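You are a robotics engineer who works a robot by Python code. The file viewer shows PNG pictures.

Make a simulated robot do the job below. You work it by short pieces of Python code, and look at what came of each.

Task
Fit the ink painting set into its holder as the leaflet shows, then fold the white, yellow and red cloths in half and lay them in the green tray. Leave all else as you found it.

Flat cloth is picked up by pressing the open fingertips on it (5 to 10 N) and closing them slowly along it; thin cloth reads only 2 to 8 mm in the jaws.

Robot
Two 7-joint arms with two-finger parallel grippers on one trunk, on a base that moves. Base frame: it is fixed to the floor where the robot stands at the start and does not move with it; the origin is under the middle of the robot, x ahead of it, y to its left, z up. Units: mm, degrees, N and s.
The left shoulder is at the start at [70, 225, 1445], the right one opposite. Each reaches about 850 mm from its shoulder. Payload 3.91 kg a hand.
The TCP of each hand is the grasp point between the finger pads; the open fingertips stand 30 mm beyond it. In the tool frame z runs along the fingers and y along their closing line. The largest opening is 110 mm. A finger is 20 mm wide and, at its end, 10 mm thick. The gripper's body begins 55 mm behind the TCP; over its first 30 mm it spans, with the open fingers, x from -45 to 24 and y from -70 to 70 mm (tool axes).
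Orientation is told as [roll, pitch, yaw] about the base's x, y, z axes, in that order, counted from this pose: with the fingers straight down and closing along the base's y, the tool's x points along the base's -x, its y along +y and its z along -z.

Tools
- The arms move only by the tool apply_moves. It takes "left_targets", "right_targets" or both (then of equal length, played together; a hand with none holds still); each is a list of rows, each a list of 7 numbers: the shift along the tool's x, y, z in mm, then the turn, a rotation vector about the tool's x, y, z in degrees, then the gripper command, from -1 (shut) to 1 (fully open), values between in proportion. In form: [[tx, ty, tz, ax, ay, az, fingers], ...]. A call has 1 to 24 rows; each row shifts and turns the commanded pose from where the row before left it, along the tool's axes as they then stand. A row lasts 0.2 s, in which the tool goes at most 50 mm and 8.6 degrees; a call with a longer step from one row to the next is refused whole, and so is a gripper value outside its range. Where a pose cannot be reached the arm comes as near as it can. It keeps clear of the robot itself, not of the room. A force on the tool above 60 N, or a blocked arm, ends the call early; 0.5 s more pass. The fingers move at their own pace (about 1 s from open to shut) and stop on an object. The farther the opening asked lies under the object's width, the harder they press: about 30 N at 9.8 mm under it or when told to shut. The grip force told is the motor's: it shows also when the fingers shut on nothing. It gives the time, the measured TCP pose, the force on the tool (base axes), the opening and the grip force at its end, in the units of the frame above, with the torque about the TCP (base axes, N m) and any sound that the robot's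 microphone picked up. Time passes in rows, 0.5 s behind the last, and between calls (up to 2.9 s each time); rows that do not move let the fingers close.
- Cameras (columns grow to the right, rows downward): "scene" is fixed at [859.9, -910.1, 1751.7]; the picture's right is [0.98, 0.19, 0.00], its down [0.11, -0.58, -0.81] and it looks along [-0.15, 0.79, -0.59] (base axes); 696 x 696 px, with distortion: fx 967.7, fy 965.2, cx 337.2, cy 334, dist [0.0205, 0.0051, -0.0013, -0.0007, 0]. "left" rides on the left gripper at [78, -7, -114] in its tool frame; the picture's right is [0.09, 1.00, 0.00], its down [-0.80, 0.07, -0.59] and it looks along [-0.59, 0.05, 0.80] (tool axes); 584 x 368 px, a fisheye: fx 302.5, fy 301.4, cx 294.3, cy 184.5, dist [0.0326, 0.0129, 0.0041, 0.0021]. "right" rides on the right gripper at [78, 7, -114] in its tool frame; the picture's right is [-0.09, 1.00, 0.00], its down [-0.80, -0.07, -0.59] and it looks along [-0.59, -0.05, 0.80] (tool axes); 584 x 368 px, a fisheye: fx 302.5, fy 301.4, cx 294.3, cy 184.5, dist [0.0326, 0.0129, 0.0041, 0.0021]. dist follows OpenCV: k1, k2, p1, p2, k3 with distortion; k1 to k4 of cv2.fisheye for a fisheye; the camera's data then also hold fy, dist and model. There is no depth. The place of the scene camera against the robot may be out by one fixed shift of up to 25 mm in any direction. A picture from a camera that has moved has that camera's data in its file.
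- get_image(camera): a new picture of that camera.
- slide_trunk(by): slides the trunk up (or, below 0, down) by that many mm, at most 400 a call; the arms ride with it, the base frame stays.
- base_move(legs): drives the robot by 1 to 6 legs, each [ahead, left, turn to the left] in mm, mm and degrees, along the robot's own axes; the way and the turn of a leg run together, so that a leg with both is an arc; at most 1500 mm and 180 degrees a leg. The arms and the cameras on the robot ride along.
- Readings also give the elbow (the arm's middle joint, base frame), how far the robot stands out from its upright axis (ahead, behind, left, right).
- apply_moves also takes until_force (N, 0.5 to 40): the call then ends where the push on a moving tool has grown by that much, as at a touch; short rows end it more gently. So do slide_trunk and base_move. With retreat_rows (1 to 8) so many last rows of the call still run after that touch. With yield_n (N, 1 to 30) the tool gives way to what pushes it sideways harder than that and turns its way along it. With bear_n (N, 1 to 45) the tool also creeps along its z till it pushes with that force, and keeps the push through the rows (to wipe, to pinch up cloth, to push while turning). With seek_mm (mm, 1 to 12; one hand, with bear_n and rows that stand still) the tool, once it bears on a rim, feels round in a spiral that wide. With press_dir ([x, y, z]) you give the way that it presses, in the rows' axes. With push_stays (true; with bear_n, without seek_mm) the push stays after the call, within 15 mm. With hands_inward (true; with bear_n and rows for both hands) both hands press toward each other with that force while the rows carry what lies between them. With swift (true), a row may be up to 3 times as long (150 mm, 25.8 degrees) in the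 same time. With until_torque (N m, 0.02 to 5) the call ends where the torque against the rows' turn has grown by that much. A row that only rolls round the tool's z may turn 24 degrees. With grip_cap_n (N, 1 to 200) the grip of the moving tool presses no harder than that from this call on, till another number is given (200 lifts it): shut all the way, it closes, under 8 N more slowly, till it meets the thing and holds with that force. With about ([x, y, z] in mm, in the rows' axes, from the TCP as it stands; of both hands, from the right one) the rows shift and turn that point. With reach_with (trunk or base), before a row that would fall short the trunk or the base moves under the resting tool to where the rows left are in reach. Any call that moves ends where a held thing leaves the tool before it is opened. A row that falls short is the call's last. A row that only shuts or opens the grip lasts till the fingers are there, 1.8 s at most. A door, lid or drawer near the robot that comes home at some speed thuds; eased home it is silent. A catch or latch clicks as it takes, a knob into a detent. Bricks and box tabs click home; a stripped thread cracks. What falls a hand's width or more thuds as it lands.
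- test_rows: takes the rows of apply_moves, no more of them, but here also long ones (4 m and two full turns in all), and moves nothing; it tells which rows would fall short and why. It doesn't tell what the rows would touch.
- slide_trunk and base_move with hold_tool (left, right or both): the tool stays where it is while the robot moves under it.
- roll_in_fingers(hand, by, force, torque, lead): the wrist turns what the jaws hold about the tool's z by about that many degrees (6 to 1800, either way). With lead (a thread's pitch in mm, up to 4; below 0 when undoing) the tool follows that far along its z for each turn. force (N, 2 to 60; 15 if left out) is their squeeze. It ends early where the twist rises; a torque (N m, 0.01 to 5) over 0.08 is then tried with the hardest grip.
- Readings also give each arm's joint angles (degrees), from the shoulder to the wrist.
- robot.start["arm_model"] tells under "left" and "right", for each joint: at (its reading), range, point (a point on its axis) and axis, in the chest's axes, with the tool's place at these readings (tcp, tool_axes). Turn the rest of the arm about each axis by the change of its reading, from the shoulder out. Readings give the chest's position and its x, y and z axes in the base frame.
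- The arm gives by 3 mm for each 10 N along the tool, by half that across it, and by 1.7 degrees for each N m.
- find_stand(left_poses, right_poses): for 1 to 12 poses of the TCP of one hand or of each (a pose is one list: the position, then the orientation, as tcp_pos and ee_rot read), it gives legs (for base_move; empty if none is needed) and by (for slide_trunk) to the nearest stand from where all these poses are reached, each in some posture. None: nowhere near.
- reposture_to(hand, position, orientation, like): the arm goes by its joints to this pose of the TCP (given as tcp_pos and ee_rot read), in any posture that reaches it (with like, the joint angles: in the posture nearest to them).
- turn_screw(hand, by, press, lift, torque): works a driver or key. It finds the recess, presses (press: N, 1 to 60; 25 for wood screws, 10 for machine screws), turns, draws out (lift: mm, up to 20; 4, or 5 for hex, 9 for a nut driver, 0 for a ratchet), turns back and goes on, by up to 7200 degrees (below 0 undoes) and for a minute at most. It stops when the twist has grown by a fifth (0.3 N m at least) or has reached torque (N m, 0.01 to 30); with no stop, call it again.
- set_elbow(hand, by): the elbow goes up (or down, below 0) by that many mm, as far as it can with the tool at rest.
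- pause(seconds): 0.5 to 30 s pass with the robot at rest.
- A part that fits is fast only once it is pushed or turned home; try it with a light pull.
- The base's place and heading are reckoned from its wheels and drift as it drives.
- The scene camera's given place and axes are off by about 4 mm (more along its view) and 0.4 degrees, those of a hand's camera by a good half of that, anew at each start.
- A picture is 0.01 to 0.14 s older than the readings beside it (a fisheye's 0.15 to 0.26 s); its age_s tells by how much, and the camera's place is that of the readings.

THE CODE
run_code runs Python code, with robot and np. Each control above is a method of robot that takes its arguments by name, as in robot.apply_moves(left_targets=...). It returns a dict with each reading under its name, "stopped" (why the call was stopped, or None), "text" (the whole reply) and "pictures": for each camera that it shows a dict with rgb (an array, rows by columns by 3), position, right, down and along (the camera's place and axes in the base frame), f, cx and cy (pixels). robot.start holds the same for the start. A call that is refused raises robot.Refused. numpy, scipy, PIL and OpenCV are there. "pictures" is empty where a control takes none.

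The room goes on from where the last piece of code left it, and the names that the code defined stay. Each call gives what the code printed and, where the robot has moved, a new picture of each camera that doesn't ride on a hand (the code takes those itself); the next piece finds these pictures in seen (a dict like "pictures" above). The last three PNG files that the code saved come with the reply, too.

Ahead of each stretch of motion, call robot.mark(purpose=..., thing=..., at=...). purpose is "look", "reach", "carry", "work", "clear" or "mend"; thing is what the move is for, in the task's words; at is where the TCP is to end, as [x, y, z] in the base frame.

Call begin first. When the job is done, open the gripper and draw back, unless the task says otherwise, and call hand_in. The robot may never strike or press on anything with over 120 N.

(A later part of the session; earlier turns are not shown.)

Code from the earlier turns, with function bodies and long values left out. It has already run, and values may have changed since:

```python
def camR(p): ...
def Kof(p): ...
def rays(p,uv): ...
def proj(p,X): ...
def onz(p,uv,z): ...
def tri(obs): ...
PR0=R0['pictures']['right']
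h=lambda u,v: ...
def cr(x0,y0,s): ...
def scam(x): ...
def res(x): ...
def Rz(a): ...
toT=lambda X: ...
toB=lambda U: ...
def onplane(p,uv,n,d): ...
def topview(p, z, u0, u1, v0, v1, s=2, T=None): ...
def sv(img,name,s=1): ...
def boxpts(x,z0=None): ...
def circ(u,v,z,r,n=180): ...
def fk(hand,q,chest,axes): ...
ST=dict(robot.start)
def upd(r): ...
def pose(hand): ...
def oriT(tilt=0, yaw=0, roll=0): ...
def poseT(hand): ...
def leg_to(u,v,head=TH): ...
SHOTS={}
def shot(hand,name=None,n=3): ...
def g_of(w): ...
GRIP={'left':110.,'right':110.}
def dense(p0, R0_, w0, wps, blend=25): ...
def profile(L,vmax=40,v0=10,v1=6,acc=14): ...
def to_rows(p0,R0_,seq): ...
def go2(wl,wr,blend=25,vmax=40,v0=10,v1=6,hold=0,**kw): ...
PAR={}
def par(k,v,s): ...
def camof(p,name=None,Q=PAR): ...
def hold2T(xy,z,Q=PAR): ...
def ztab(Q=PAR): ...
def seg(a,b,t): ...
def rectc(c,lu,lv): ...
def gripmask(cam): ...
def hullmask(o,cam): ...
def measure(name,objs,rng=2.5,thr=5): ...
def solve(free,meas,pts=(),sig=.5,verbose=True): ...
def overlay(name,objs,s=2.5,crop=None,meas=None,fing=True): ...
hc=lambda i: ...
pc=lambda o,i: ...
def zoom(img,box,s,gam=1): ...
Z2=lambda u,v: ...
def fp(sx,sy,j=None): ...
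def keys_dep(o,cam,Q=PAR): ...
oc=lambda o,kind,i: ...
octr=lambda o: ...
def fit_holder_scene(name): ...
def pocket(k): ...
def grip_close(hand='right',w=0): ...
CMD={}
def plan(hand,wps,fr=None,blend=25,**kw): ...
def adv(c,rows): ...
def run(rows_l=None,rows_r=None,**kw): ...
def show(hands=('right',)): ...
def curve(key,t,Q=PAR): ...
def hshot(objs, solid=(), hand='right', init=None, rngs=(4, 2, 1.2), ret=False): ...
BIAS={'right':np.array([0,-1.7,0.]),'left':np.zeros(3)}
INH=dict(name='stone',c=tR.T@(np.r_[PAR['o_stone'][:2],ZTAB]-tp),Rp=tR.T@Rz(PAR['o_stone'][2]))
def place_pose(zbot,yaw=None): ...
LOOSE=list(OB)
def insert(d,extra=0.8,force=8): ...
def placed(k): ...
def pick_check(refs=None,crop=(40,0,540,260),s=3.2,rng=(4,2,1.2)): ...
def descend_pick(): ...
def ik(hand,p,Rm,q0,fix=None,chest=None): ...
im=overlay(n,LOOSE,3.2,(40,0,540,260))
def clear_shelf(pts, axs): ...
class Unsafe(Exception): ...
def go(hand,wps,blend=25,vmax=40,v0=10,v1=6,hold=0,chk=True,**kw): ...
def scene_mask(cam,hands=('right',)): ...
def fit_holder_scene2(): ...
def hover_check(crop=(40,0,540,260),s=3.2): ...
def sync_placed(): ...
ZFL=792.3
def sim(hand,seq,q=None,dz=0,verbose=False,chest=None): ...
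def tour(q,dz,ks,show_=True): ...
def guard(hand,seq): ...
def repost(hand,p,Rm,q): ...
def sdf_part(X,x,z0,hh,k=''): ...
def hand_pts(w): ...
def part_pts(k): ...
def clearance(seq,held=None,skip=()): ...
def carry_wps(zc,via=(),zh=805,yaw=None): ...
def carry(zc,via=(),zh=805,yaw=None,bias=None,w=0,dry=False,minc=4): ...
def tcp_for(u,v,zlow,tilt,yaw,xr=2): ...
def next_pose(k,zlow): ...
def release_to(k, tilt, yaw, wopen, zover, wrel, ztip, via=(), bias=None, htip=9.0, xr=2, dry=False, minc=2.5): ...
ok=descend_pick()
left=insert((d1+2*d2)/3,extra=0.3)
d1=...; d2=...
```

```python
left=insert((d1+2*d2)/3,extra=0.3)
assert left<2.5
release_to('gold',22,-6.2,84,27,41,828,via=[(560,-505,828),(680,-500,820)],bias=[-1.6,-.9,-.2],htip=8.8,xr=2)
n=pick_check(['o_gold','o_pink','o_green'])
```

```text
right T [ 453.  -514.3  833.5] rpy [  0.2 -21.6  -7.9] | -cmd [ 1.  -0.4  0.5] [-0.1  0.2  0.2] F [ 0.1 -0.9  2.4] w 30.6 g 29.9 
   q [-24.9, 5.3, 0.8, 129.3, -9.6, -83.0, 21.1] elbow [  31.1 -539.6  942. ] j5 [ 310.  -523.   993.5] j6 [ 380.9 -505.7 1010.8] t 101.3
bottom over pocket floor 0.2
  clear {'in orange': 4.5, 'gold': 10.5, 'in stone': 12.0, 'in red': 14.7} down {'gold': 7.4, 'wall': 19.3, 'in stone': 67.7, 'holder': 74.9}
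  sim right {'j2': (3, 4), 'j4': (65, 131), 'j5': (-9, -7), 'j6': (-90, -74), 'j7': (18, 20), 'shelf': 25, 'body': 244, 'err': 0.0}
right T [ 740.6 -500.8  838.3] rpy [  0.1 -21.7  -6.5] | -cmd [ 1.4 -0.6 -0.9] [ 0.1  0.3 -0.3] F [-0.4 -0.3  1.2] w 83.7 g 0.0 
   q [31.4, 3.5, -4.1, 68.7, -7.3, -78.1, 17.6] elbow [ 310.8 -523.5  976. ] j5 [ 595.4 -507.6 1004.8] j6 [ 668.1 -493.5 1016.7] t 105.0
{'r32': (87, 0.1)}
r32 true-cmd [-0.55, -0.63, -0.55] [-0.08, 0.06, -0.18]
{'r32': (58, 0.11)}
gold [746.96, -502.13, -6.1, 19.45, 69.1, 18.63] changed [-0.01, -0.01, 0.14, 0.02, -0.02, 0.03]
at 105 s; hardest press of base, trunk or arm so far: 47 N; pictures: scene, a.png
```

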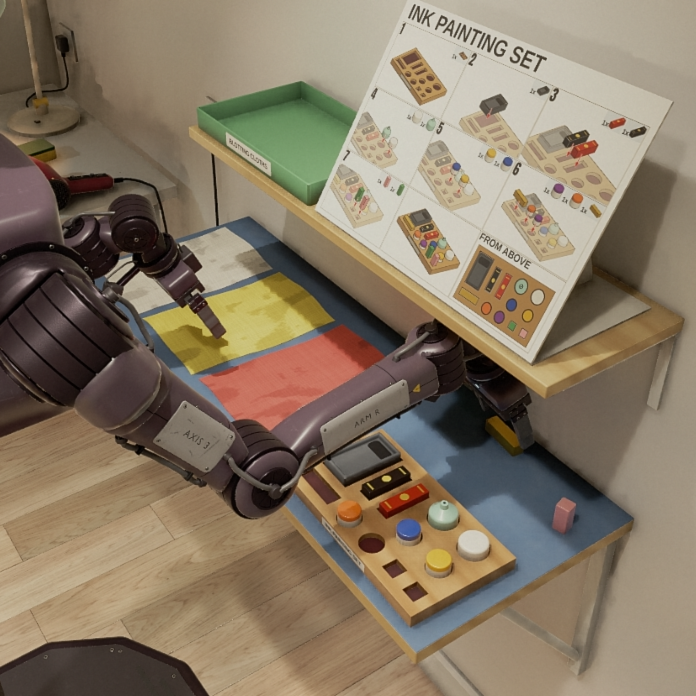

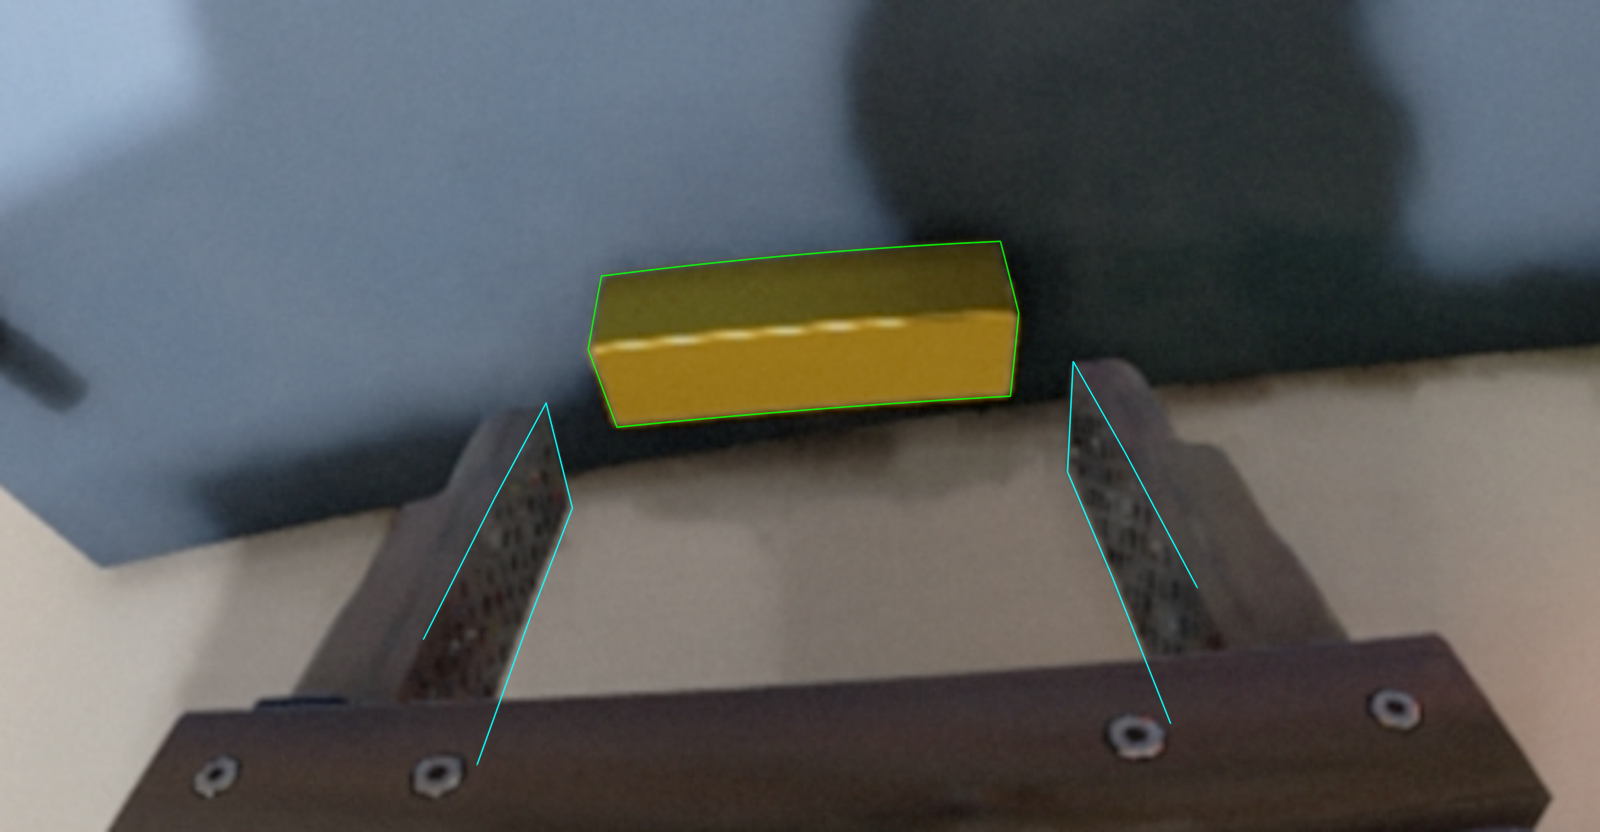

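```python
if descend_pick():
    carry(810,via=[(650,-480,820),(590,-468,828)],bias=[.3,-.5,-.4])
    d1,d2,n=hover_check()
```

```text
correction [-1.03, -0.26, -17.84]
right T [ 739.4 -500.5  820.8] rpy [ -0.1 -22.1  -5.9] | -cmd [ 1.1 -0.1 -0.6] [-0.1 -0.1 -0. ] F [ 1.2  0.6 -0.5] w 83.7 g 0.0 
   q [30.5, 3.9, -4.9, 67.2, -7.1, -75.3, 17.5] elbow [ 307.3 -525.6  974. ] j5 [ 592.4 -507.6  989.9] j6 [ 665.5 -493.1  998.5] t 106.3
  clear {'holder': 5.5, 'in orange': 12.6, 'in stone': 12.9, 'in black': 16.1}
  sim right {'j2': (3, 16), 'j4': (67, 131), 'j5': (-8, -7), 'j6': (-92, -76), 'j7': (17, 31), 'shelf': 17, 'body': 245, 'err': 0.0}
grip 69.6 30.2
right T [ 452.9 -441.8  845.4] rpy [  0.  -21.8  -1.5] | -cmd [ 0.3 -0.3 -0.4] [ 0.1  0.1 -0. ] F [ 1.1  0.1 -2.3] w 69.6 g 30.0 
   q [-19.1, 15.5, -14.9, 129.5, -10.3, -86.5, 33.9] elbow [  62.  -586.2  941. ] j5 [ 319.2 -480.  1003.8] j6 [ 379.6 -439.8 1022.7] t 110.8
{'sx': (267, 0.11)}
holder [515.65, -541.1, -1.49, 800.0] moved [0.05, 0.0, -0.0, -0.0]
{'r33': (189, 0.18)}
r33 true-cmd [0.77, 0.45, -0.15] [-0.05, 0.07, -0.05]
by grip: part-pocket [0.36, 0.9] bottom over rim 5.24 yaw -0.05
{'r33': (44, 0.15), 'sx': (9, 0.17)}
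by edges: part-pocket [0.22, 0.6] bottom over rim 5.4 [-2.1 19.4 69.1 18.6]
at 111 s; hardest press of base, trunk or arm so far: 47 N; pictures: scene, a.png, b.png
```

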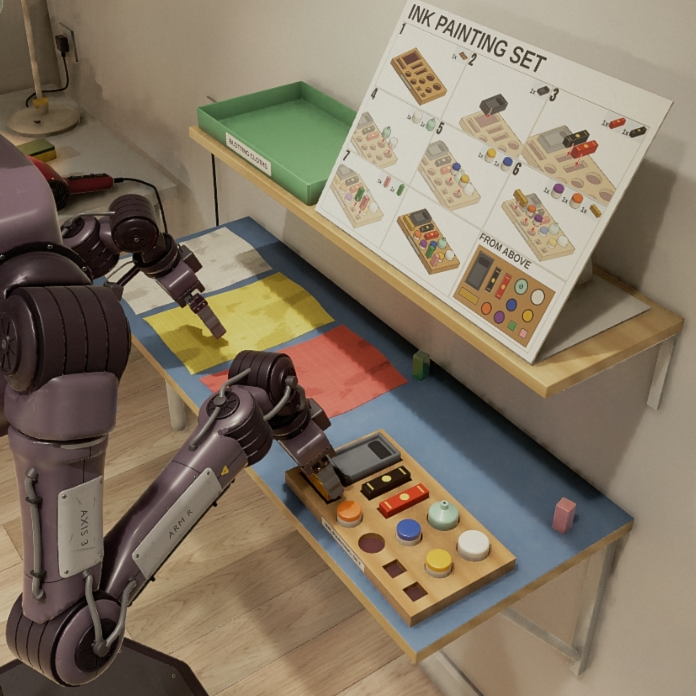

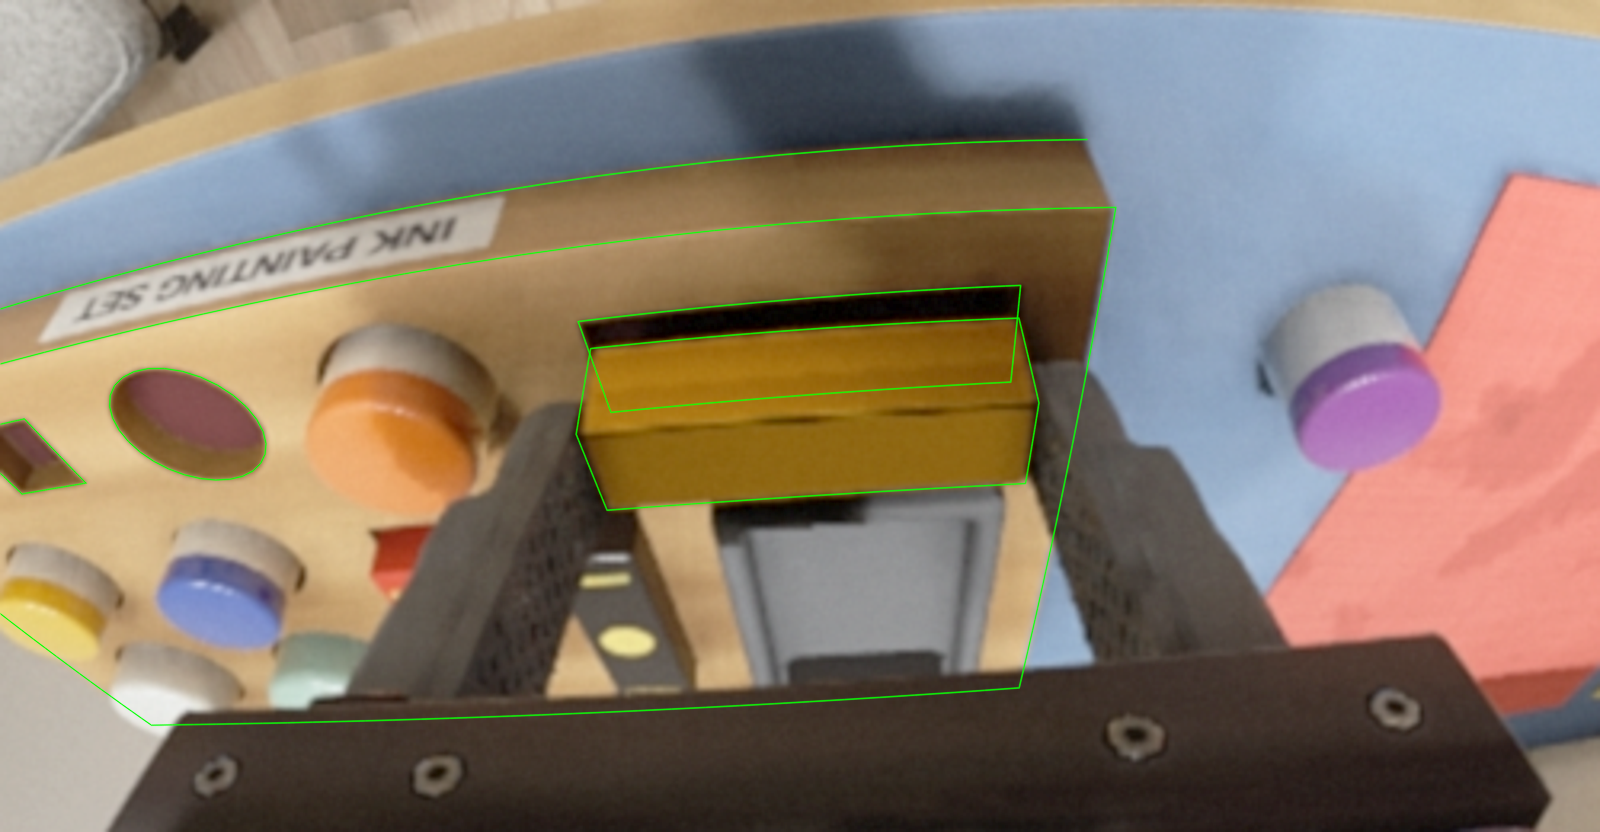

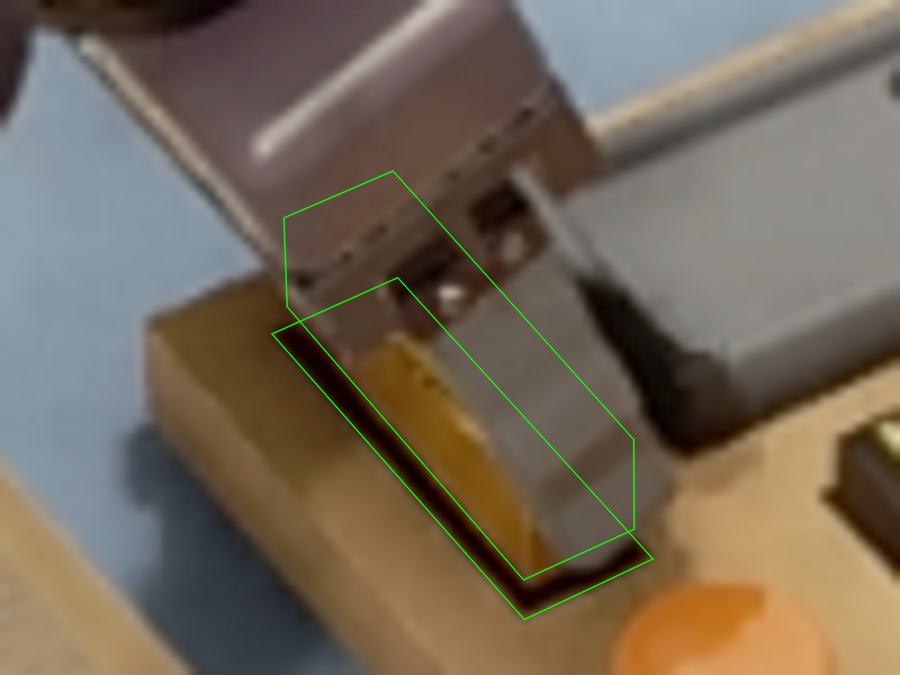

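```python
left=insert((d1+2*d2)/3,extra=0.3)
assert left<2.5
release_to('purple',22,3,42,30,78,826,via=[(474,-385,826)],bias=[.5,-.5,-.2],htip=9,xr=3)
n=pick_check(['o_purple','holder'])
```

```text
>> ["stopped in row 3 (right hand): the force on the tool changed by as much as was asked; the commanded pose now lies on the row's line, as far along as the tool got"]
right T [ 453.8 -442.3  842.1] rpy [  0.  -22.1  -1.6] | -cmd [ 1.5 -0.1 -0.1] [ 0.1 -0.2 -0.1] F [-0.5  1.1 -0.9] w 69.6 g 30.0 
   q [-19.1, 16.2, -15.1, 129.1, -10.1, -85.5, 34.4] elbow [  62.6 -589.8  942. ] j5 [ 319.2 -481.2 1001.4] j6 [ 379.6 -440.5 1019.4] t 112.0
bottom over pocket floor 9.28
Traceback (most recent call last):
  File "code64", line 3, in <module>
    assert left<2.5
           ^^^^^^^^
AssertionError
at 112 s; hardest press of base, trunk or arm so far: 47 N; pictures: scene
```

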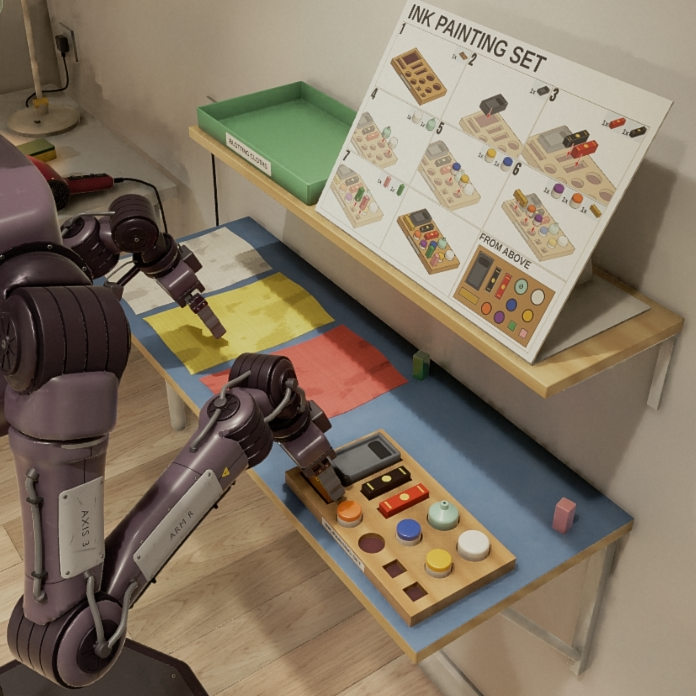

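```python
d1,d2,n=hover_check()
```

```text
{'sx': (262, 0.11)}
holder [515.67, -541.11, -1.49, 800.0] moved [0.01, -0.01, -0.0, -0.0]
{'r34': (183, 0.19)}
r34 true-cmd [1.4, 0.19, -0.17] [-0.06, -0.02, -0.2]
by grip: part-pocket [0.78, -0.06] bottom over rim 1.65 yaw -0.19
{'r34': (44, 0.16), 'sx': (9, 0.17)}
by edges: part-pocket [1.31, 0.14] bottom over rim 1.54 [-2.2 19.5 69.1 18.7]
at 112 s; hardest press of base, trunk or arm so far: 47 N; pictures: a.png, b.png
```

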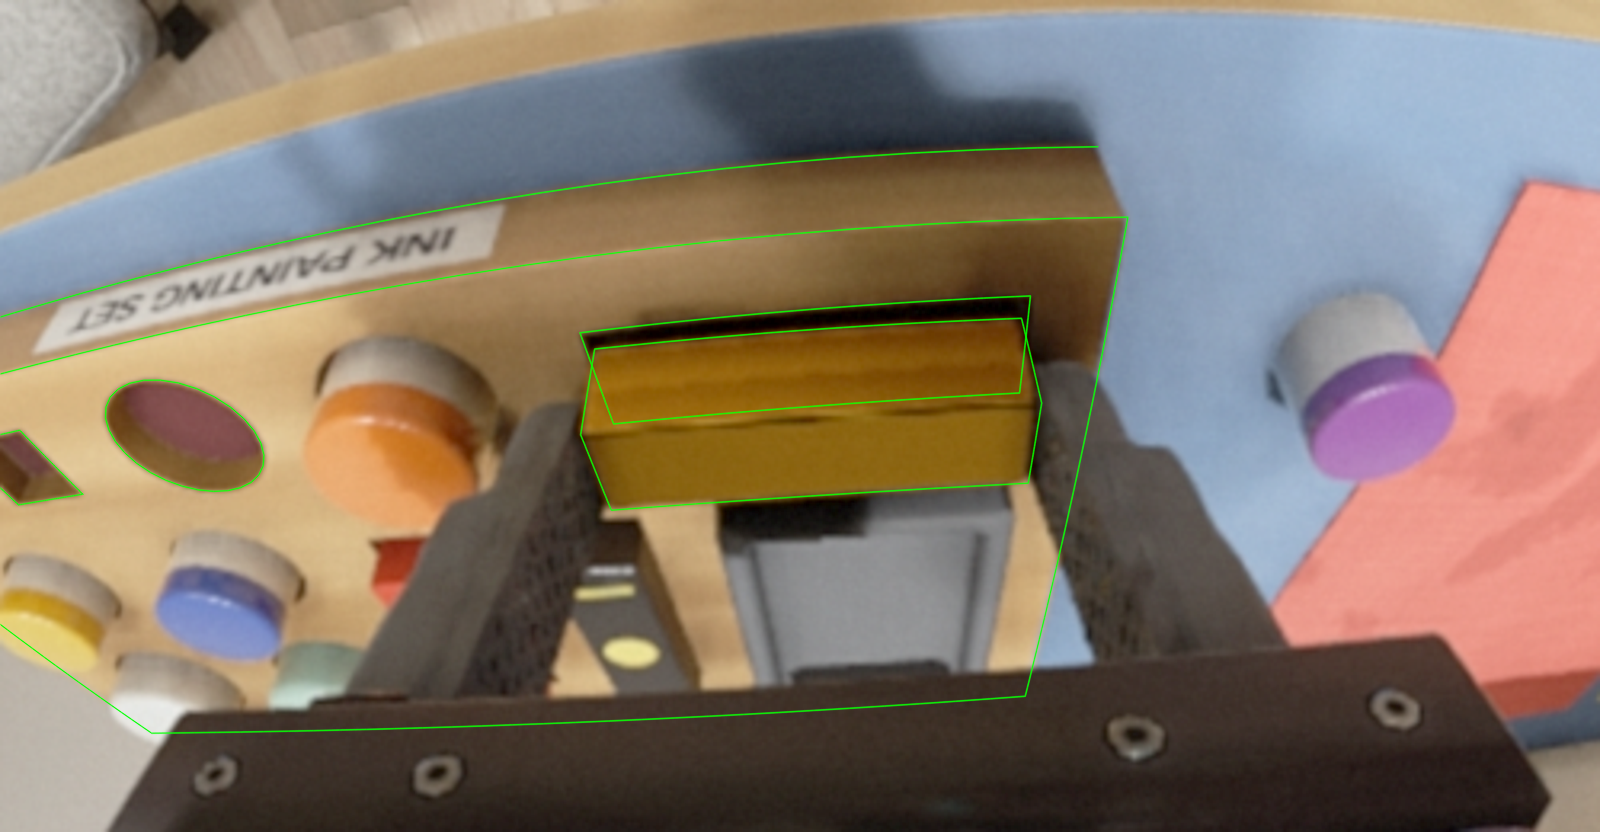

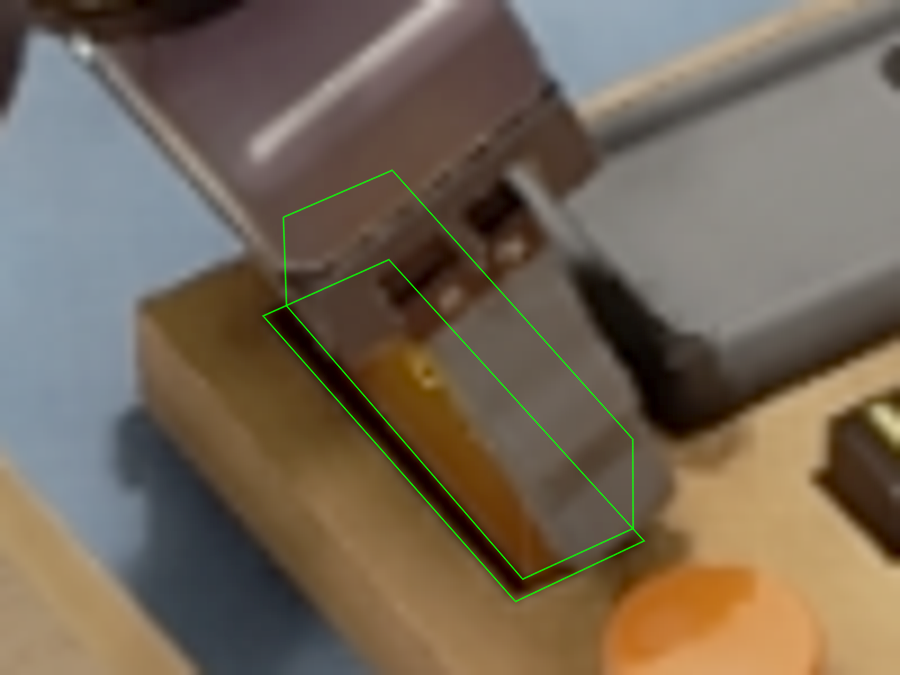

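```python
p0,R_=CMD['right']; Rn=Rz(.6)@R_; w=GRIP['right']; a=p0+[-1.7,-.1,0]
dz=(p0+BIAS['right']+R_@INH['c'])[2]-ZFL+.3
seq=[(a+[0,0,.5],Rn,w),(a-[0,0,dz*.35],Rn,w),(a-[0,0,dz*.75],Rn,w),(a-[0,0,dz],Rn,w)]
run(rows_r=to_rows(p0,R_,seq),until_force=8); show()
left=(poseT('right')[0]+BIAS['right']+R_@INH['c'])[2]-ZFL; print(left)
assert left<2.5
release_to('purple',22,3,42,30,78,826,via=[(474,-385,826)],bias=[.8,-.3,-.2],htip=9,xr=3)
n=pick_check(['o_purple','holder'])
```

```text
right T [ 451.  -442.2  833.5] rpy [  0.2 -22.2  -1.2] | -cmd [0.4 0.1 1. ] [ 0.3 -0.3 -0.2] F [ 1.2 -0.4  2.1] w 69.6 g 30.0 
   q [-20.1, 16.9, -15.3, 128.4, -10.0, -83.6, 34.5] elbow [  58.3 -593.9  945. ] j5 [ 315.7 -482.5  994.5] j6 [ 376.5 -441.4 1010.2] t 113.2
0.6587606495972977
  clear {'in gold': 3.6, 'in orange': 6.4, 'purple': 9.5, 'in stone': 18.8} down {'purple': 5.3, 'holder': 21.7, 'in gold': 36.4, 'in stone': 37.5}
  sim right {'j2': (14, 17), 'j4': (114, 130), 'j5': (-10, -9), 'j6': (-92, -85), 'j7': (32, 49), 'shelf': 121, 'body': 292, 'err': 0.0}
right T [ 478.4 -331.6  842.3] rpy [ -0.3 -21.8   3. ] | -cmd [0.7 0.6 0.1] [-0.3  0.2 -0.1] F [ 0.1 -0.5  0.7] w 41.4 g 0.0 
   q [1.0, 16.4, -37.7, 117.7, -9.2, -91.1, 48.0] elbow [ 160.4 -581.9  931. ] j5 [ 361.9 -392.7  999.9] j6 [ 405.  -334.6 1019.7] t 116.2
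{'r35': (111, 0.18)}
r35 true-cmd [1.1, -0.84, -0.2] [-0.27, -0.02, -0.0]
{'r35': (36, 0.14)}
purple [487.04, -332.12, 31.46, 23.3] changed [0.05, 0.0, -0.03, -0.06]
at 116 s; hardest press of base, trunk or arm so far: 47 N; pictures: scene, a.png
```

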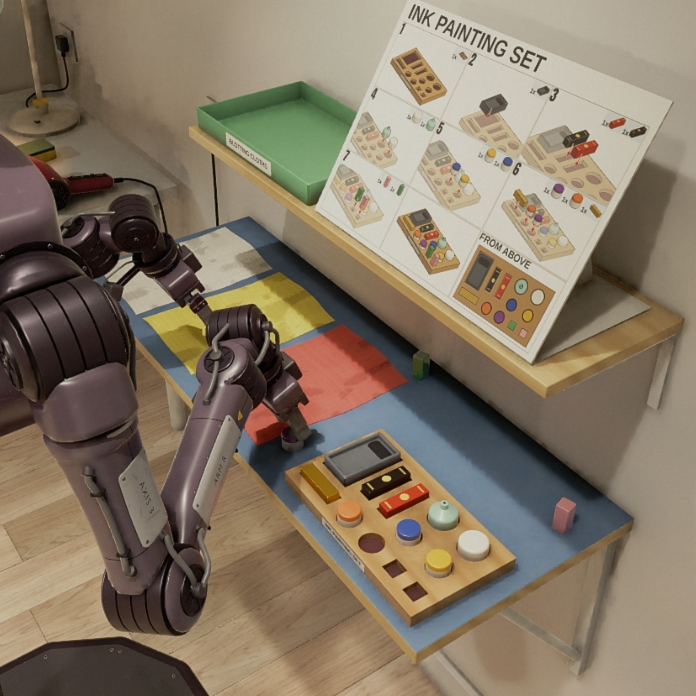

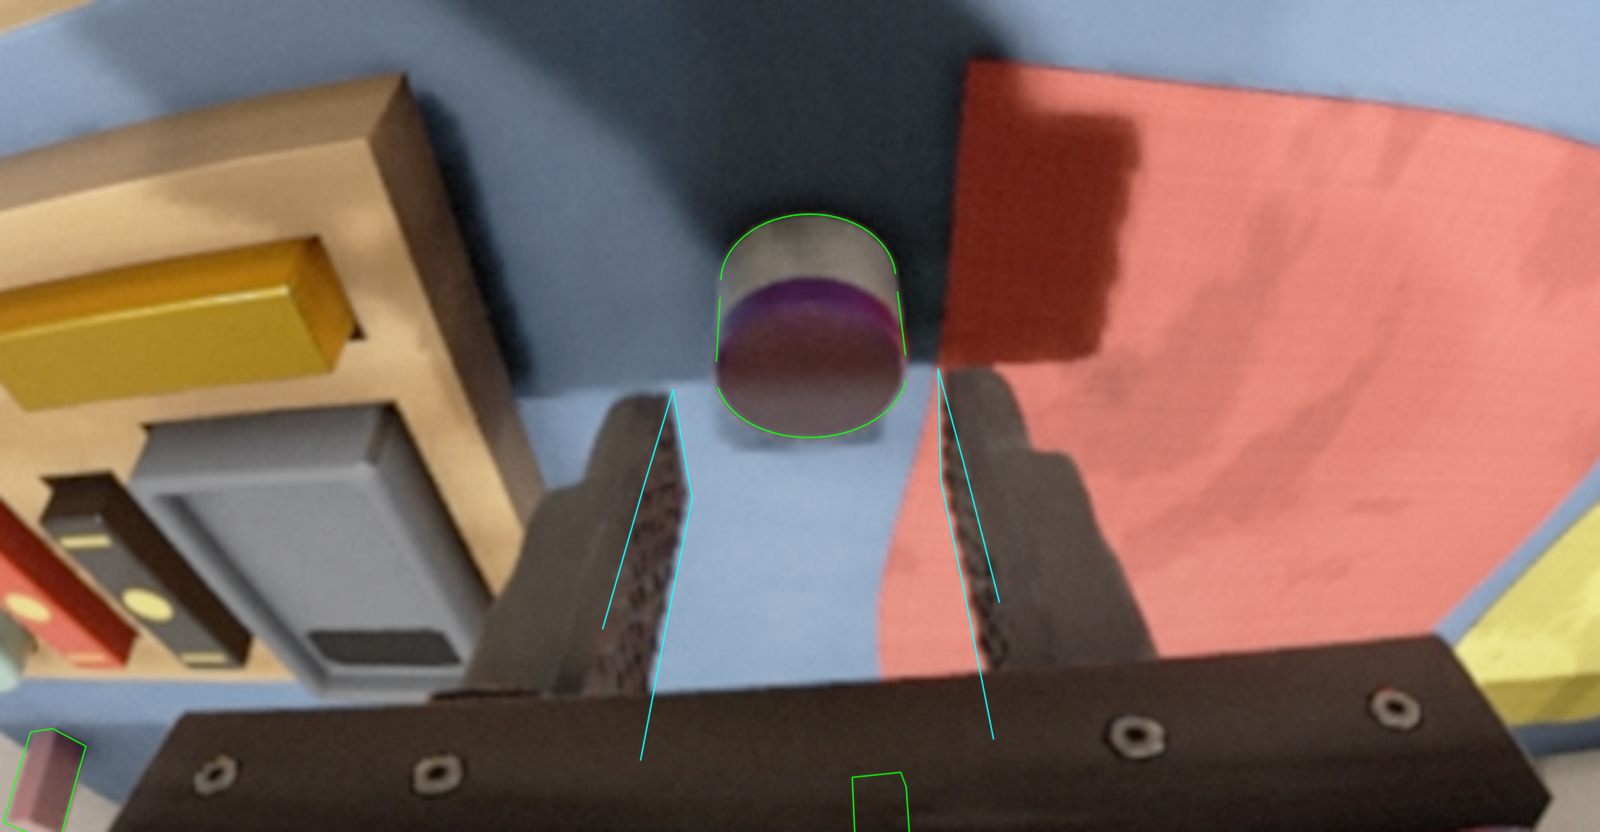

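```python
if descend_pick():
    carry(826,via=[(470,-450,829)],yaw=-16,bias=[.3,.8,-.3])
    d1,d2,n=hover_check()
```

```text
correction [-0.25, 0.67, -21.0]
right T [ 478.6 -331.8  821.2] rpy [ -0.2 -21.8   2.9] | -cmd [ 1.1 -0.2 -0. ] [-0.2  0.2 -0.2] F [-0.9 -0.5 -0.5] w 41.4 g 0.2 
   q [1.2, 18.1, -39.4, 115.2, -8.5, -87.6, 49.4] elbow [ 160.9 -589.7  934. ] j5 [ 361.6 -394.   983.4] j6 [ 405.  -334.7  998.5] t 117.5
  clear {'holder': 5.5, 'in orange': 9.5, 'in stone': 13.9, 'in gold': 16.3}
  sim right {'j2': (1, 17), 'j4': (115, 133), 'j5': (-9, -5), 'j6': (-94, -84), 'j7': (16, 48), 'shelf': 119, 'body': 235, 'err': 0.0}
grip 30.6 30.2
right T [ 451.  -565.9  845.3] rpy [ -0.1 -21.7 -16. ] | -cmd [ 0.2 -1.1 -0.6] [ 0.3  0.2 -0. ] F [-0.5 -1.3 -2.1] w 30.6 g 29.7 
   q [-24.5, 1.0, 8.4, 130.5, -4.1, -84.9, 14.9] elbow [  31.5 -519.8  941. ] j5 [ 308.5 -545.8 1002. ] j6 [ 380.6 -546.6 1022.7] t 122.3
{'sx': (210, 0.11)}
holder [515.66, -541.11, -1.51, 800.0] moved [-0.01, 0.0, -0.01, -0.0]
{'r36': (148, 0.16)}
r36 true-cmd [-0.26, 0.62, -1.19] [0.11, 0.1, -0.17]
by grip: part-pocket [-0.62, -0.14] bottom over rim 4.09 yaw 
{'r36': (21, 0.15), 'sx': (3, 0.1)}
by edges: part-pocket [-0.48, -0.47] bottom over rim 4.53 [31.5 23.3]
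at 122 s; hardest press of base, trunk or arm so far: 47 N; pictures: scene, a.png, b.png
```

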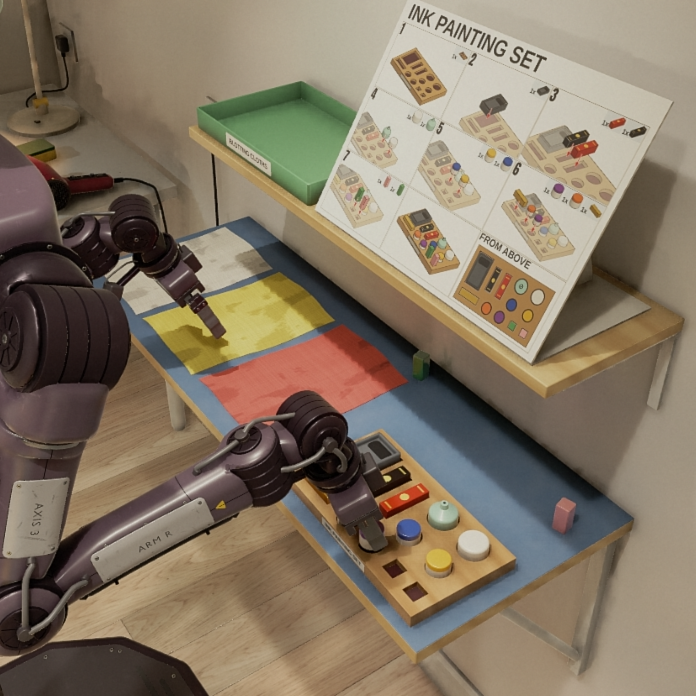

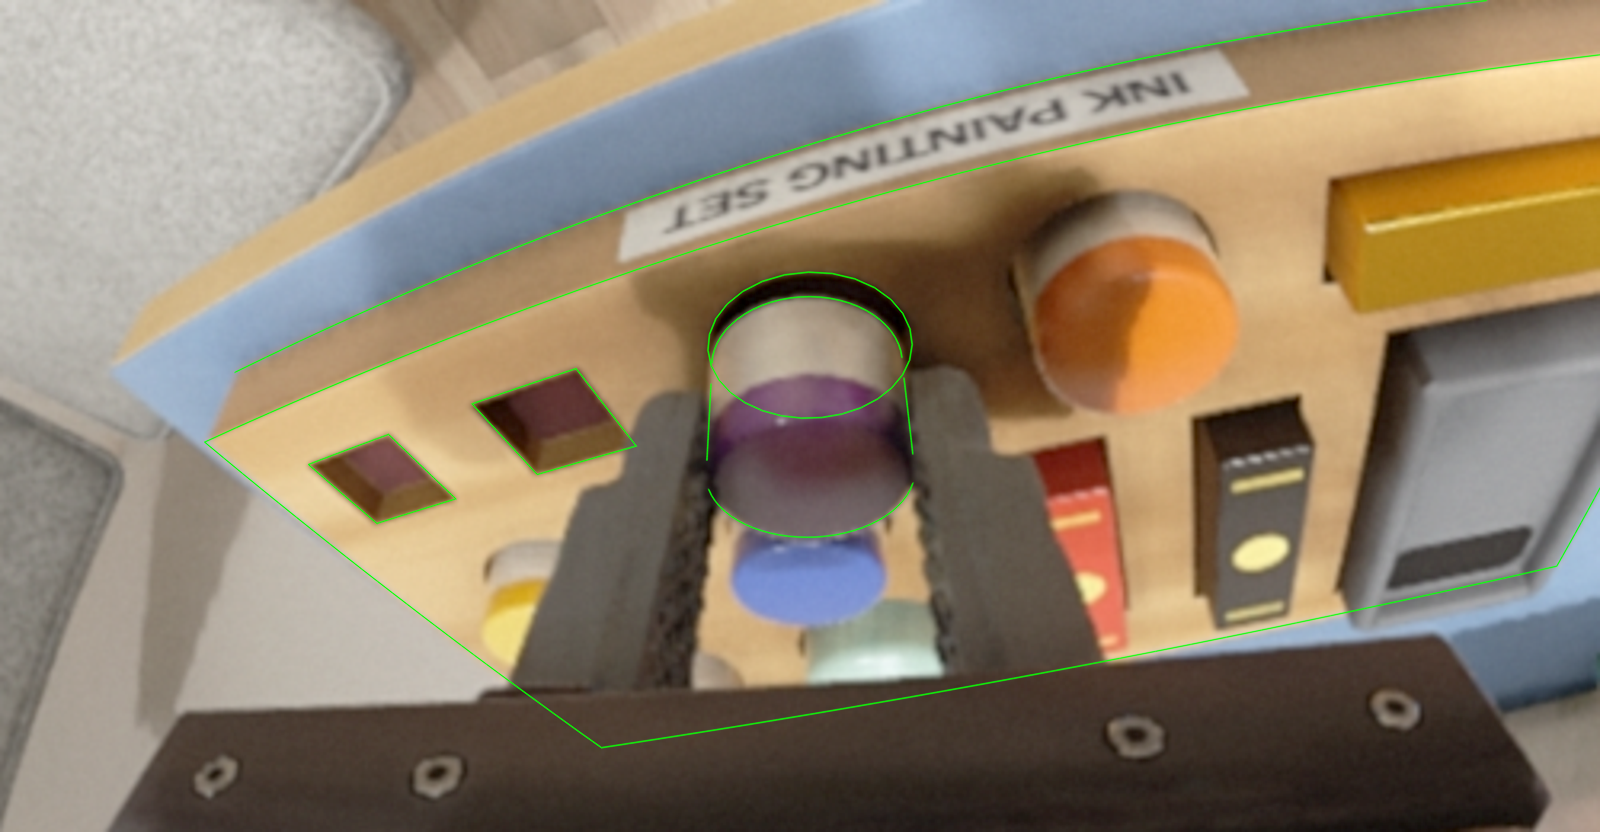

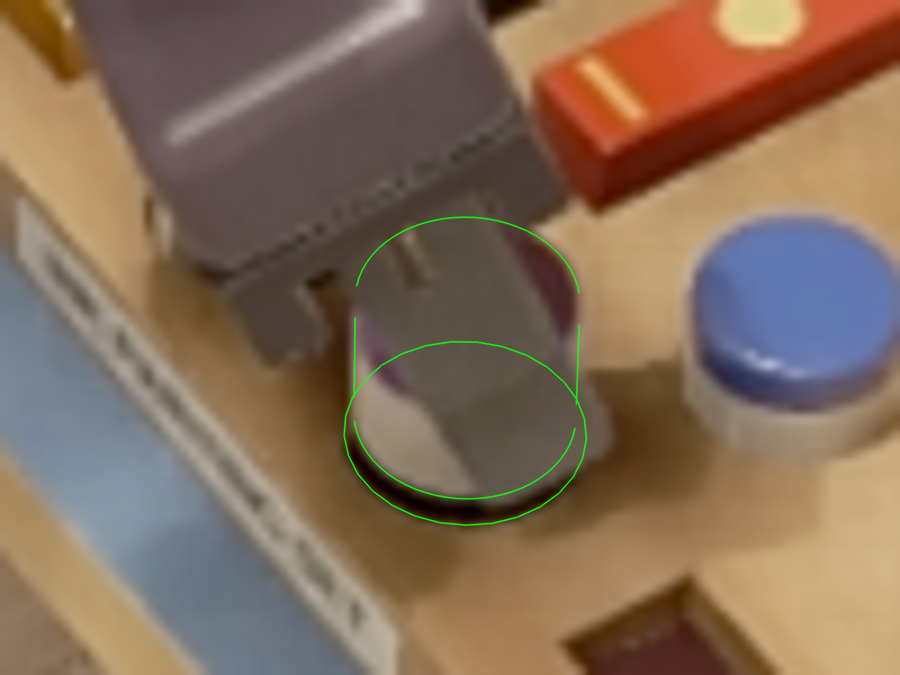

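```python
left=insert((d1+2*d2)/3+[-.4,0],extra=0.3)
q0=ST['right_joint angles']
def lerp_seq(keys,n=4):
    out=[]
    for a,b in zip(keys[:-1],keys[1:]):
        for t in np.linspace(0,1,n+1)[1:]:
            v=np.array(a)+(np.array(b)-np.array(a))*t; out.append(tcp_for(*v))
    return out
for tl in (25,30,35):
    q=q0; last=(459,-566,830,22,-16)
    for k,yaw in (('green',10),('pink',14)):
        x=PAR['o_'+k]; pk=pocket(k)
        a=[last,(x[0]-60,x[1],832,tl,yaw),(x[0],x[1],800,tl,yaw)]
        o,q=sim('right',lerp_seq(a),q=q); print(tl,k,'reach',o)
        a=[a[-1],(x[0],x[1],830,tl,yaw),(600,(x[1]+pk[1])/2,850,tl,-20),(pk[0],pk[1],850,tl,-91.5),(pk[0],pk[1],812,tl,-91.5)]
        o,q=sim('right',lerp_seq(a),q=q); print(tl,k,'carry',o,q); last=(pk[0],pk[1],845,tl,-91.5)
```

```text
right T [ 451.4 -565.   833.5] rpy [ -0.1 -21.8 -16. ] | -cmd [ 0.5 -0.5 -0.3] [ 0.2  0.1 -0. ] F [-0.2  1.9  1.3] w 30.6 g 29.8 
   q [-25.1, 1.8, 7.7, 128.9, -3.9, -82.7, 15.6] elbow [  28.6 -524.   942. ] j5 [ 308.1 -545.4  992.6] j6 [ 381.  -545.4 1010.5] t 123.4
bottom over pocket floor -0.56
25 green reach {'j2': (-5, 8), 'j4': (61, 123), 'j5': (-7, -3), 'j6': (-89, -71), 'j7': (20, 24), 'shelf': 18, 'body': 262, 'err': 0.0}
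25 green carry {'j2': (-5, 39), 'j4': (62, 119), 'j5': (-7, 31), 'j6': (-118, -72), 'j7': (20, 88), 'shelf': 9, 'body': 288, 'err': 0.0} [  -1.9   37.9  -23.9  115.5   31.3 -112.6   88.3]
25 pink reach {'j2': (-6, 33), 'j4': (74, 118), 'j5': (-18, 25), 'j6': (-103, -80), 'j7': (-34, 60), 'shelf': 18, 'body': 238, 'err': 0.0}
25 pink carry {'j2': (-1, 40), 'j4': (75, 118), 'j5': (-15, 36), 'j6': (-115, -81), 'j7': (-31, 78), 'shelf': 11, 'body': 270, 'err': 0.0} [  -5.8   38.6  -17.   114.5   36.1 -110.    78.6]
30 green reach {'j2': (-2, 10), 'j4': (65, 124), 'j5': (-6, -3), 'j6': (-87, -67), 'j7': (22, 26), 'shelf': 25, 'body': 273, 'err': 0.0}
30 green carry {'j2': (-2, 45), 'j4': (66, 118), 'j5': (-7, 34), 'j6': (-120, -68), 'j7': (22, 92), 'shelf': 16, 'body': 294, 'err': 0.0} [   4.2   43.5  -34.7  114.3   34.7 -114.7   92.4]
30 pink reach {'j2': (-10, 41), 'j4': (76, 118), 'j5': (-23, 32), 'j6': (-103, -77), 'j7': (-36, 64), 'shelf': 31, 'body': 215, 'err': 0.0}
30 pink carry {'j2': (-4, 47), 'j4': (77, 117), 'j5': (-18, 40), 'j6': (-117, -78), 'j7': (-33, 83), 'shelf': 22, 'body': 248, 'err': 0.0} [  -0.8   45.2  -27.7  113.5   40.  -111.6   83. ]
35 green reach {'j2': (0, 13), 'j4': (69, 124), 'j5': (-5, -2), 'j6': (-86, -62), 'j7': (23, 28), 'shelf': 34, 'body': 280, 'err': 0.0}
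35 green carry {'j2': (0, 50), 'j4': (70, 117), 'j5': (-6, 39), 'j6': (-122, -63), 'j7': (25, 95), 'shelf': 25, 'body': 303, 'err': 0.0} [  13.    47.8  -47.9  112.5   39.1 -117.4   95.4]
35 pink reach {'j2': (-13, 49), 'j4': (78, 118), 'j5': (-32, 39), 'j6': (-103, -73), 'j7': (-34, 68), 'shelf': 46, 'body': 193, 'err': 0.0}
35 pink carry {'j2': (-7, 53), 'j4': (79, 117), 'j5': (-26, 43), 'j6': (-119, -75), 'j7': (-31, 87), 'shelf': 32, 'body': 227, 'err': 0.0} [   7.1   50.6  -40.6  112.2   43.8 -113.9   87.1]
at 123 s; hardest press of base, trunk or arm so far: 47 N; pictures: scene
```

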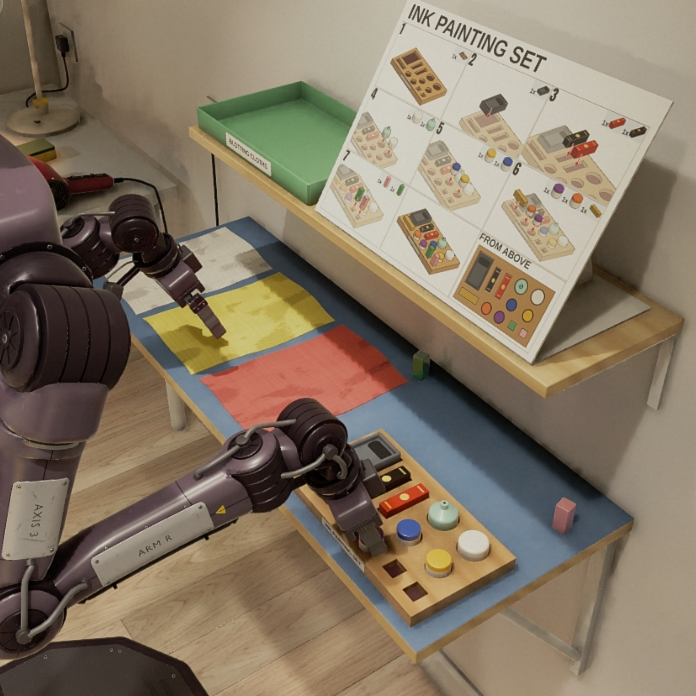

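```python
import contextlib
@contextlib.contextmanager
def moved_base(du,dv,dh,dz=0):
    c0,a0=ST['chest position'],ST['chest axes']
    ST['chest position']=(np.array(c0)+toB([du,dv,dz])).tolist(); ST['chest axes']=(np.array(a0)@Rz(dh).T).tolist()
    try: yield
    finally: ST['chest position'],ST['chest axes']=c0,a0
for tl in (28,):
  x=PAR['o_green']; a=[(459,-566,830,22,-16),(680,x[1],832,tl,10),(x[0],x[1],800,tl,10),(x[0],x[1],828,tl,10),(600,-400,846,tl,0)]
  o,q1=sim('right',lerp_seq(a),q=q0); print(o,q1)
  for du,dv,dh in ((0,-100,0),(0,-120,0),(-20,-110,0),(0,-100,-8),(-20,-100,-8)):
    with moved_base(du,dv,dh):
        pts,axs,tcp,Rt=fk('right',q1,ST['chest position'],ST['chest axes']); t=toT(tcp)
        pk=pocket('green'); a=[(t[0]+10,t[1],846,tl,dh),(pk[0],pk[1],846,tl,-1.5),(pk[0],pk[1],812,tl,-1.5)]
        o,q=sim('right',lerp_seq(a),q=q1); print(du,dv,dh,'green',o)
        x=PAR['o_pink']; a=[a[-1],(pk[0],pk[1],845,tl,-1.5),(620,x[1],835,tl,8),(x[0],x[1],828,tl,14),(x[0],x[1],800,tl,14)]
        o,q=sim('right',lerp_seq(a),q=q); print('   pink reach',o)
        pk=pocket('pink'); a=[a[-1],(x[0],x[1],828,tl,14),(600,-670,845,tl,5),(pk[0],pk[1],845,tl,-1.5),(pk[0],pk[1],812,tl,-1.5)]
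        o,q=sim('right',lerp_seq(a),q=q); print('   pink carry',o)
```

```text
{'j2': (-4, 9), 'j4': (64, 124), 'j5': (-7, -3), 'j6': (-88, -68), 'j7': (21, 27), 'shelf': 17, 'body': 269, 'err': 0.0} [  7.    9.4 -21.4 109.2  -3.8 -86.5  28. ]
0 -100 0 green {'j2': (-1, 11), 'j4': (117, 137), 'j5': (-9, -4), 'j6': (-86, -74), 'j7': (7, 25), 'shelf': 68, 'body': 217, 'err': 0.0}
   pink reach {'j2': (-11, 0), 'j4': (83, 137), 'j5': (-17, -9), 'j6': (-85, -75), 'j7': (-18, 9), 'shelf': 25, 'body': 170, 'err': 0.0}
   pink carry {'j2': (-20, -5), 'j4': (84, 136), 'j5': (-17, -15), 'j6': (-86, -75), 'j7': (-18, -8), 'shelf': 24, 'body': 128, 'err': 0.0}
0 -120 0 green {'j2': (7, 12), 'j4': (117, 137), 'j5': (-6, -4), 'j6': (-86, -74), 'j7': (15, 26), 'shelf': 68, 'body': 262, 'err': 0.0}
   pink reach {'j2': (-9, 9), 'j4': (84, 137), 'j5': (-17, -5), 'j6': (-84, -76), 'j7': (-14, 17), 'shelf': 26, 'body': 180, 'err': 0.0}
   pink carry {'j2': (-12, -5), 'j4': (85, 137), 'j5': (-17, -12), 'j6': (-85, -74), 'j7': (-14, 0), 'shelf': 24, 'body': 167, 'err': 0.0}
-20 -110 0 green {'j2': (2, 10), 'j4': (116, 134), 'j5': (-8, -4), 'j6': (-86, -75), 'j7': (11, 25), 'shelf': 82, 'body': 237, 'err': 0.0}
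   pink reach {'j2': (-8, 4), 'j4': (78, 134), 'j5': (-18, -8), 'j6': (-84, -75), 'j7': (-14, 13), 'shelf': 26, 'body': 186, 'err': 0.0}
   pink carry {'j2': (-13, -3), 'j4': (79, 133), 'j5': (-18, -14), 'j6': (-85, -76), 'j7': (-14, -1), 'shelf': 24, 'body': 160, 'err': 0.0}
0 -100 -8 green {'j2': (3, 10), 'j4': (115, 132), 'j5': (-10, -5), 'j6': (-86, -76), 'j7': (11, 25), 'shelf': 84, 'body': 243, 'err': 0.0}
   pink reach {'j2': (-8, 6), 'j4': (75, 132), 'j5': (-19, -10), 'j6': (-84, -74), 'j7': (-13, 13), 'shelf': 27, 'body': 189, 'err': 0.0}
   pink carry {'j2': (-10, -5), 'j4': (76, 131), 'j5': (-19, -16), 'j6': (-85, -75), 'j7': (-12, 0), 'shelf': 25, 'body': 174, 'err': 0.0}
-20 -100 -8 green {'j2': (3, 9), 'j4': (114, 128), 'j5': (-11, -5), 'j6': (-86, -77), 'j7': (12, 25), 'shelf': 98, 'body': 239, 'err': 0.0}
   pink reach {'j2': (-7, 5), 'j4': (69, 128), 'j5': (-19, -10), 'j6': (-84, -72), 'j7': (-11, 13), 'shelf': 27, 'body': 194, 'err': 0.0}
   pink carry {'j2': (-8, -3), 'j4': (70, 128), 'j5': (-19, -16), 'j6': (-85, -73), 'j7': (-11, 1), 'shelf': 25, 'body': 183, 'err': 0.0}
at 123 s; hardest press of base, trunk or arm so far: 47 N; pictures: none, as the robot has not moved
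```

```python
print('side table edge',toT(onz(PR0,[h(135,285),h(0,192),h(78,640)],750)))
for o in ('o_green','o_pink'): PAR[o][3:]=[19.2,19.2,43]
PAR['o_green'][2]=12
release_to('green',28,12,36,40,41,828,via=[(560,-470,828),(680,-330,830)],bias=[-.3,-1.8,-.4],htip=19,xr=6,dry=True)
```

```text
side table edge [[  -12.1  -695.5   750. ]
 [ -159.7  -692.8   750. ]
 [  -29.3 -1607.6   750. ]]
  clear {'in purple': 3.3, 'in orange': 3.3, 'green': 6.0, 'in stone': 12.9} down {'green': 8.4, 'wall': 21.8, 'holder': 82.7, 'in stone': 83.9}
  sim right {'j2': (-4, 8), 'j4': (62, 131), 'j5': (-9, -3), 'j6': (-88, -67), 'j7': (15, 28), 'shelf': 21, 'body': 240, 'err': 0.0}
at 123 s; hardest press of base, trunk or arm so far: 47 N; pictures: none, as the robot has not moved
```

```python
release_to('green',28,12,36,44,39,828,via=[(560,-470,828),(680,-330,830)],bias=[-.3,-1.8,-.4],htip=19,xr=6)
n=pick_check(['o_green'],rng=(4,2))
im=overlay(n,['o_green'],8,(240,30,360,190),fing=False); im2=zoom(SHOTS[n]['rgb'],(240,30,360,190),8); sv((255*(np.hstack([im,im2])/255.)**.6).astype(np.uint8),'b.png')
```

```text
clear {'in purple': 2.4, 'in orange': 3.4, 'green': 6.1, 'in stone': 12.9} down {'green': 8.4, 'wall': 21.8, 'holder': 82.7, 'in stone': 83.9}
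  sim right {'j2': (-4, 8), 'j4': (62, 131), 'j5': (-9, -3), 'j6': (-88, -67), 'j7': (16, 28), 'shelf': 21, 'body': 240, 'err': 0.0}
Traceback (most recent call last):
  File "code71", line 2, in <module>
    release_to('green',28,12,36,44,39,828,via=[(560,-470,828),(680,-330,830)],bias=[-.3,-1.8,-.4],htip=19,xr=6)
    ~~~~~~~~~~^^^^^^^^^^^^^^^^^^^^^^^^^^^^^^^^^^^^^^^^^^^^^^^^^^^^^^^^^^^^^^^^^^^^^^^^^^^^^^^^^^^^^^^^^^^^^^^^^
  File "code47", line 25, in release_to
    if min(cl.values())<minc or min(cl2.values())<minc: raise Unsafe('clearance')
                                                        ^^^^^^^^^^^^^^^^^^^^^^^^^
Unsafe: clearance
at 123 s; hardest press of base, trunk or arm so far: 47 N; pictures: none, as the robot has not moved
```

```python
release_to('green',28,12,36,44,40,836,via=[(560,-470,832),(680,-330,830)],bias=[-.3,-1.8,-.4],htip=19,xr=6)
n=pick_check(['o_green'],rng=(4,2))
im=overlay(n,['o_green'],8,(240,30,360,190),fing=False); im2=zoom(SHOTS[n]['rgb'],(240,30,360,190),8); sv((255*(np.hstack([im,im2])/255.)**.6).astype(np.uint8),'b.png')
```

```text
clear {'in purple': 2.1, 'in orange': 4.2, 'green': 8.5, 'in stone': 17.1} down {'green': 8.4, 'wall': 21.8, 'holder': 82.7, 'in stone': 83.9}
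  sim right {'j2': (-4, 8), 'j4': (62, 132), 'j5': (-10, -3), 'j6': (-89, -67), 'j7': (15, 28), 'shelf': 20, 'body': 238, 'err': 0.0}
Traceback (most recent call last):
  File "code72", line 2, in <module>
    release_to('green',28,12,36,44,40,836,via=[(560,-470,832),(680,-330,830)],bias=[-.3,-1.8,-.4],htip=19,xr=6)
    ~~~~~~~~~~^^^^^^^^^^^^^^^^^^^^^^^^^^^^^^^^^^^^^^^^^^^^^^^^^^^^^^^^^^^^^^^^^^^^^^^^^^^^^^^^^^^^^^^^^^^^^^^^^
  File "code47", line 25, in release_to
    if min(cl.values())<minc or min(cl2.values())<minc: raise Unsafe('clearance')
                                                        ^^^^^^^^^^^^^^^^^^^^^^^^^
Unsafe: clearance
at 123 s; hardest press of base, trunk or arm so far: 47 N; pictures: none, as the robot has not moved
```

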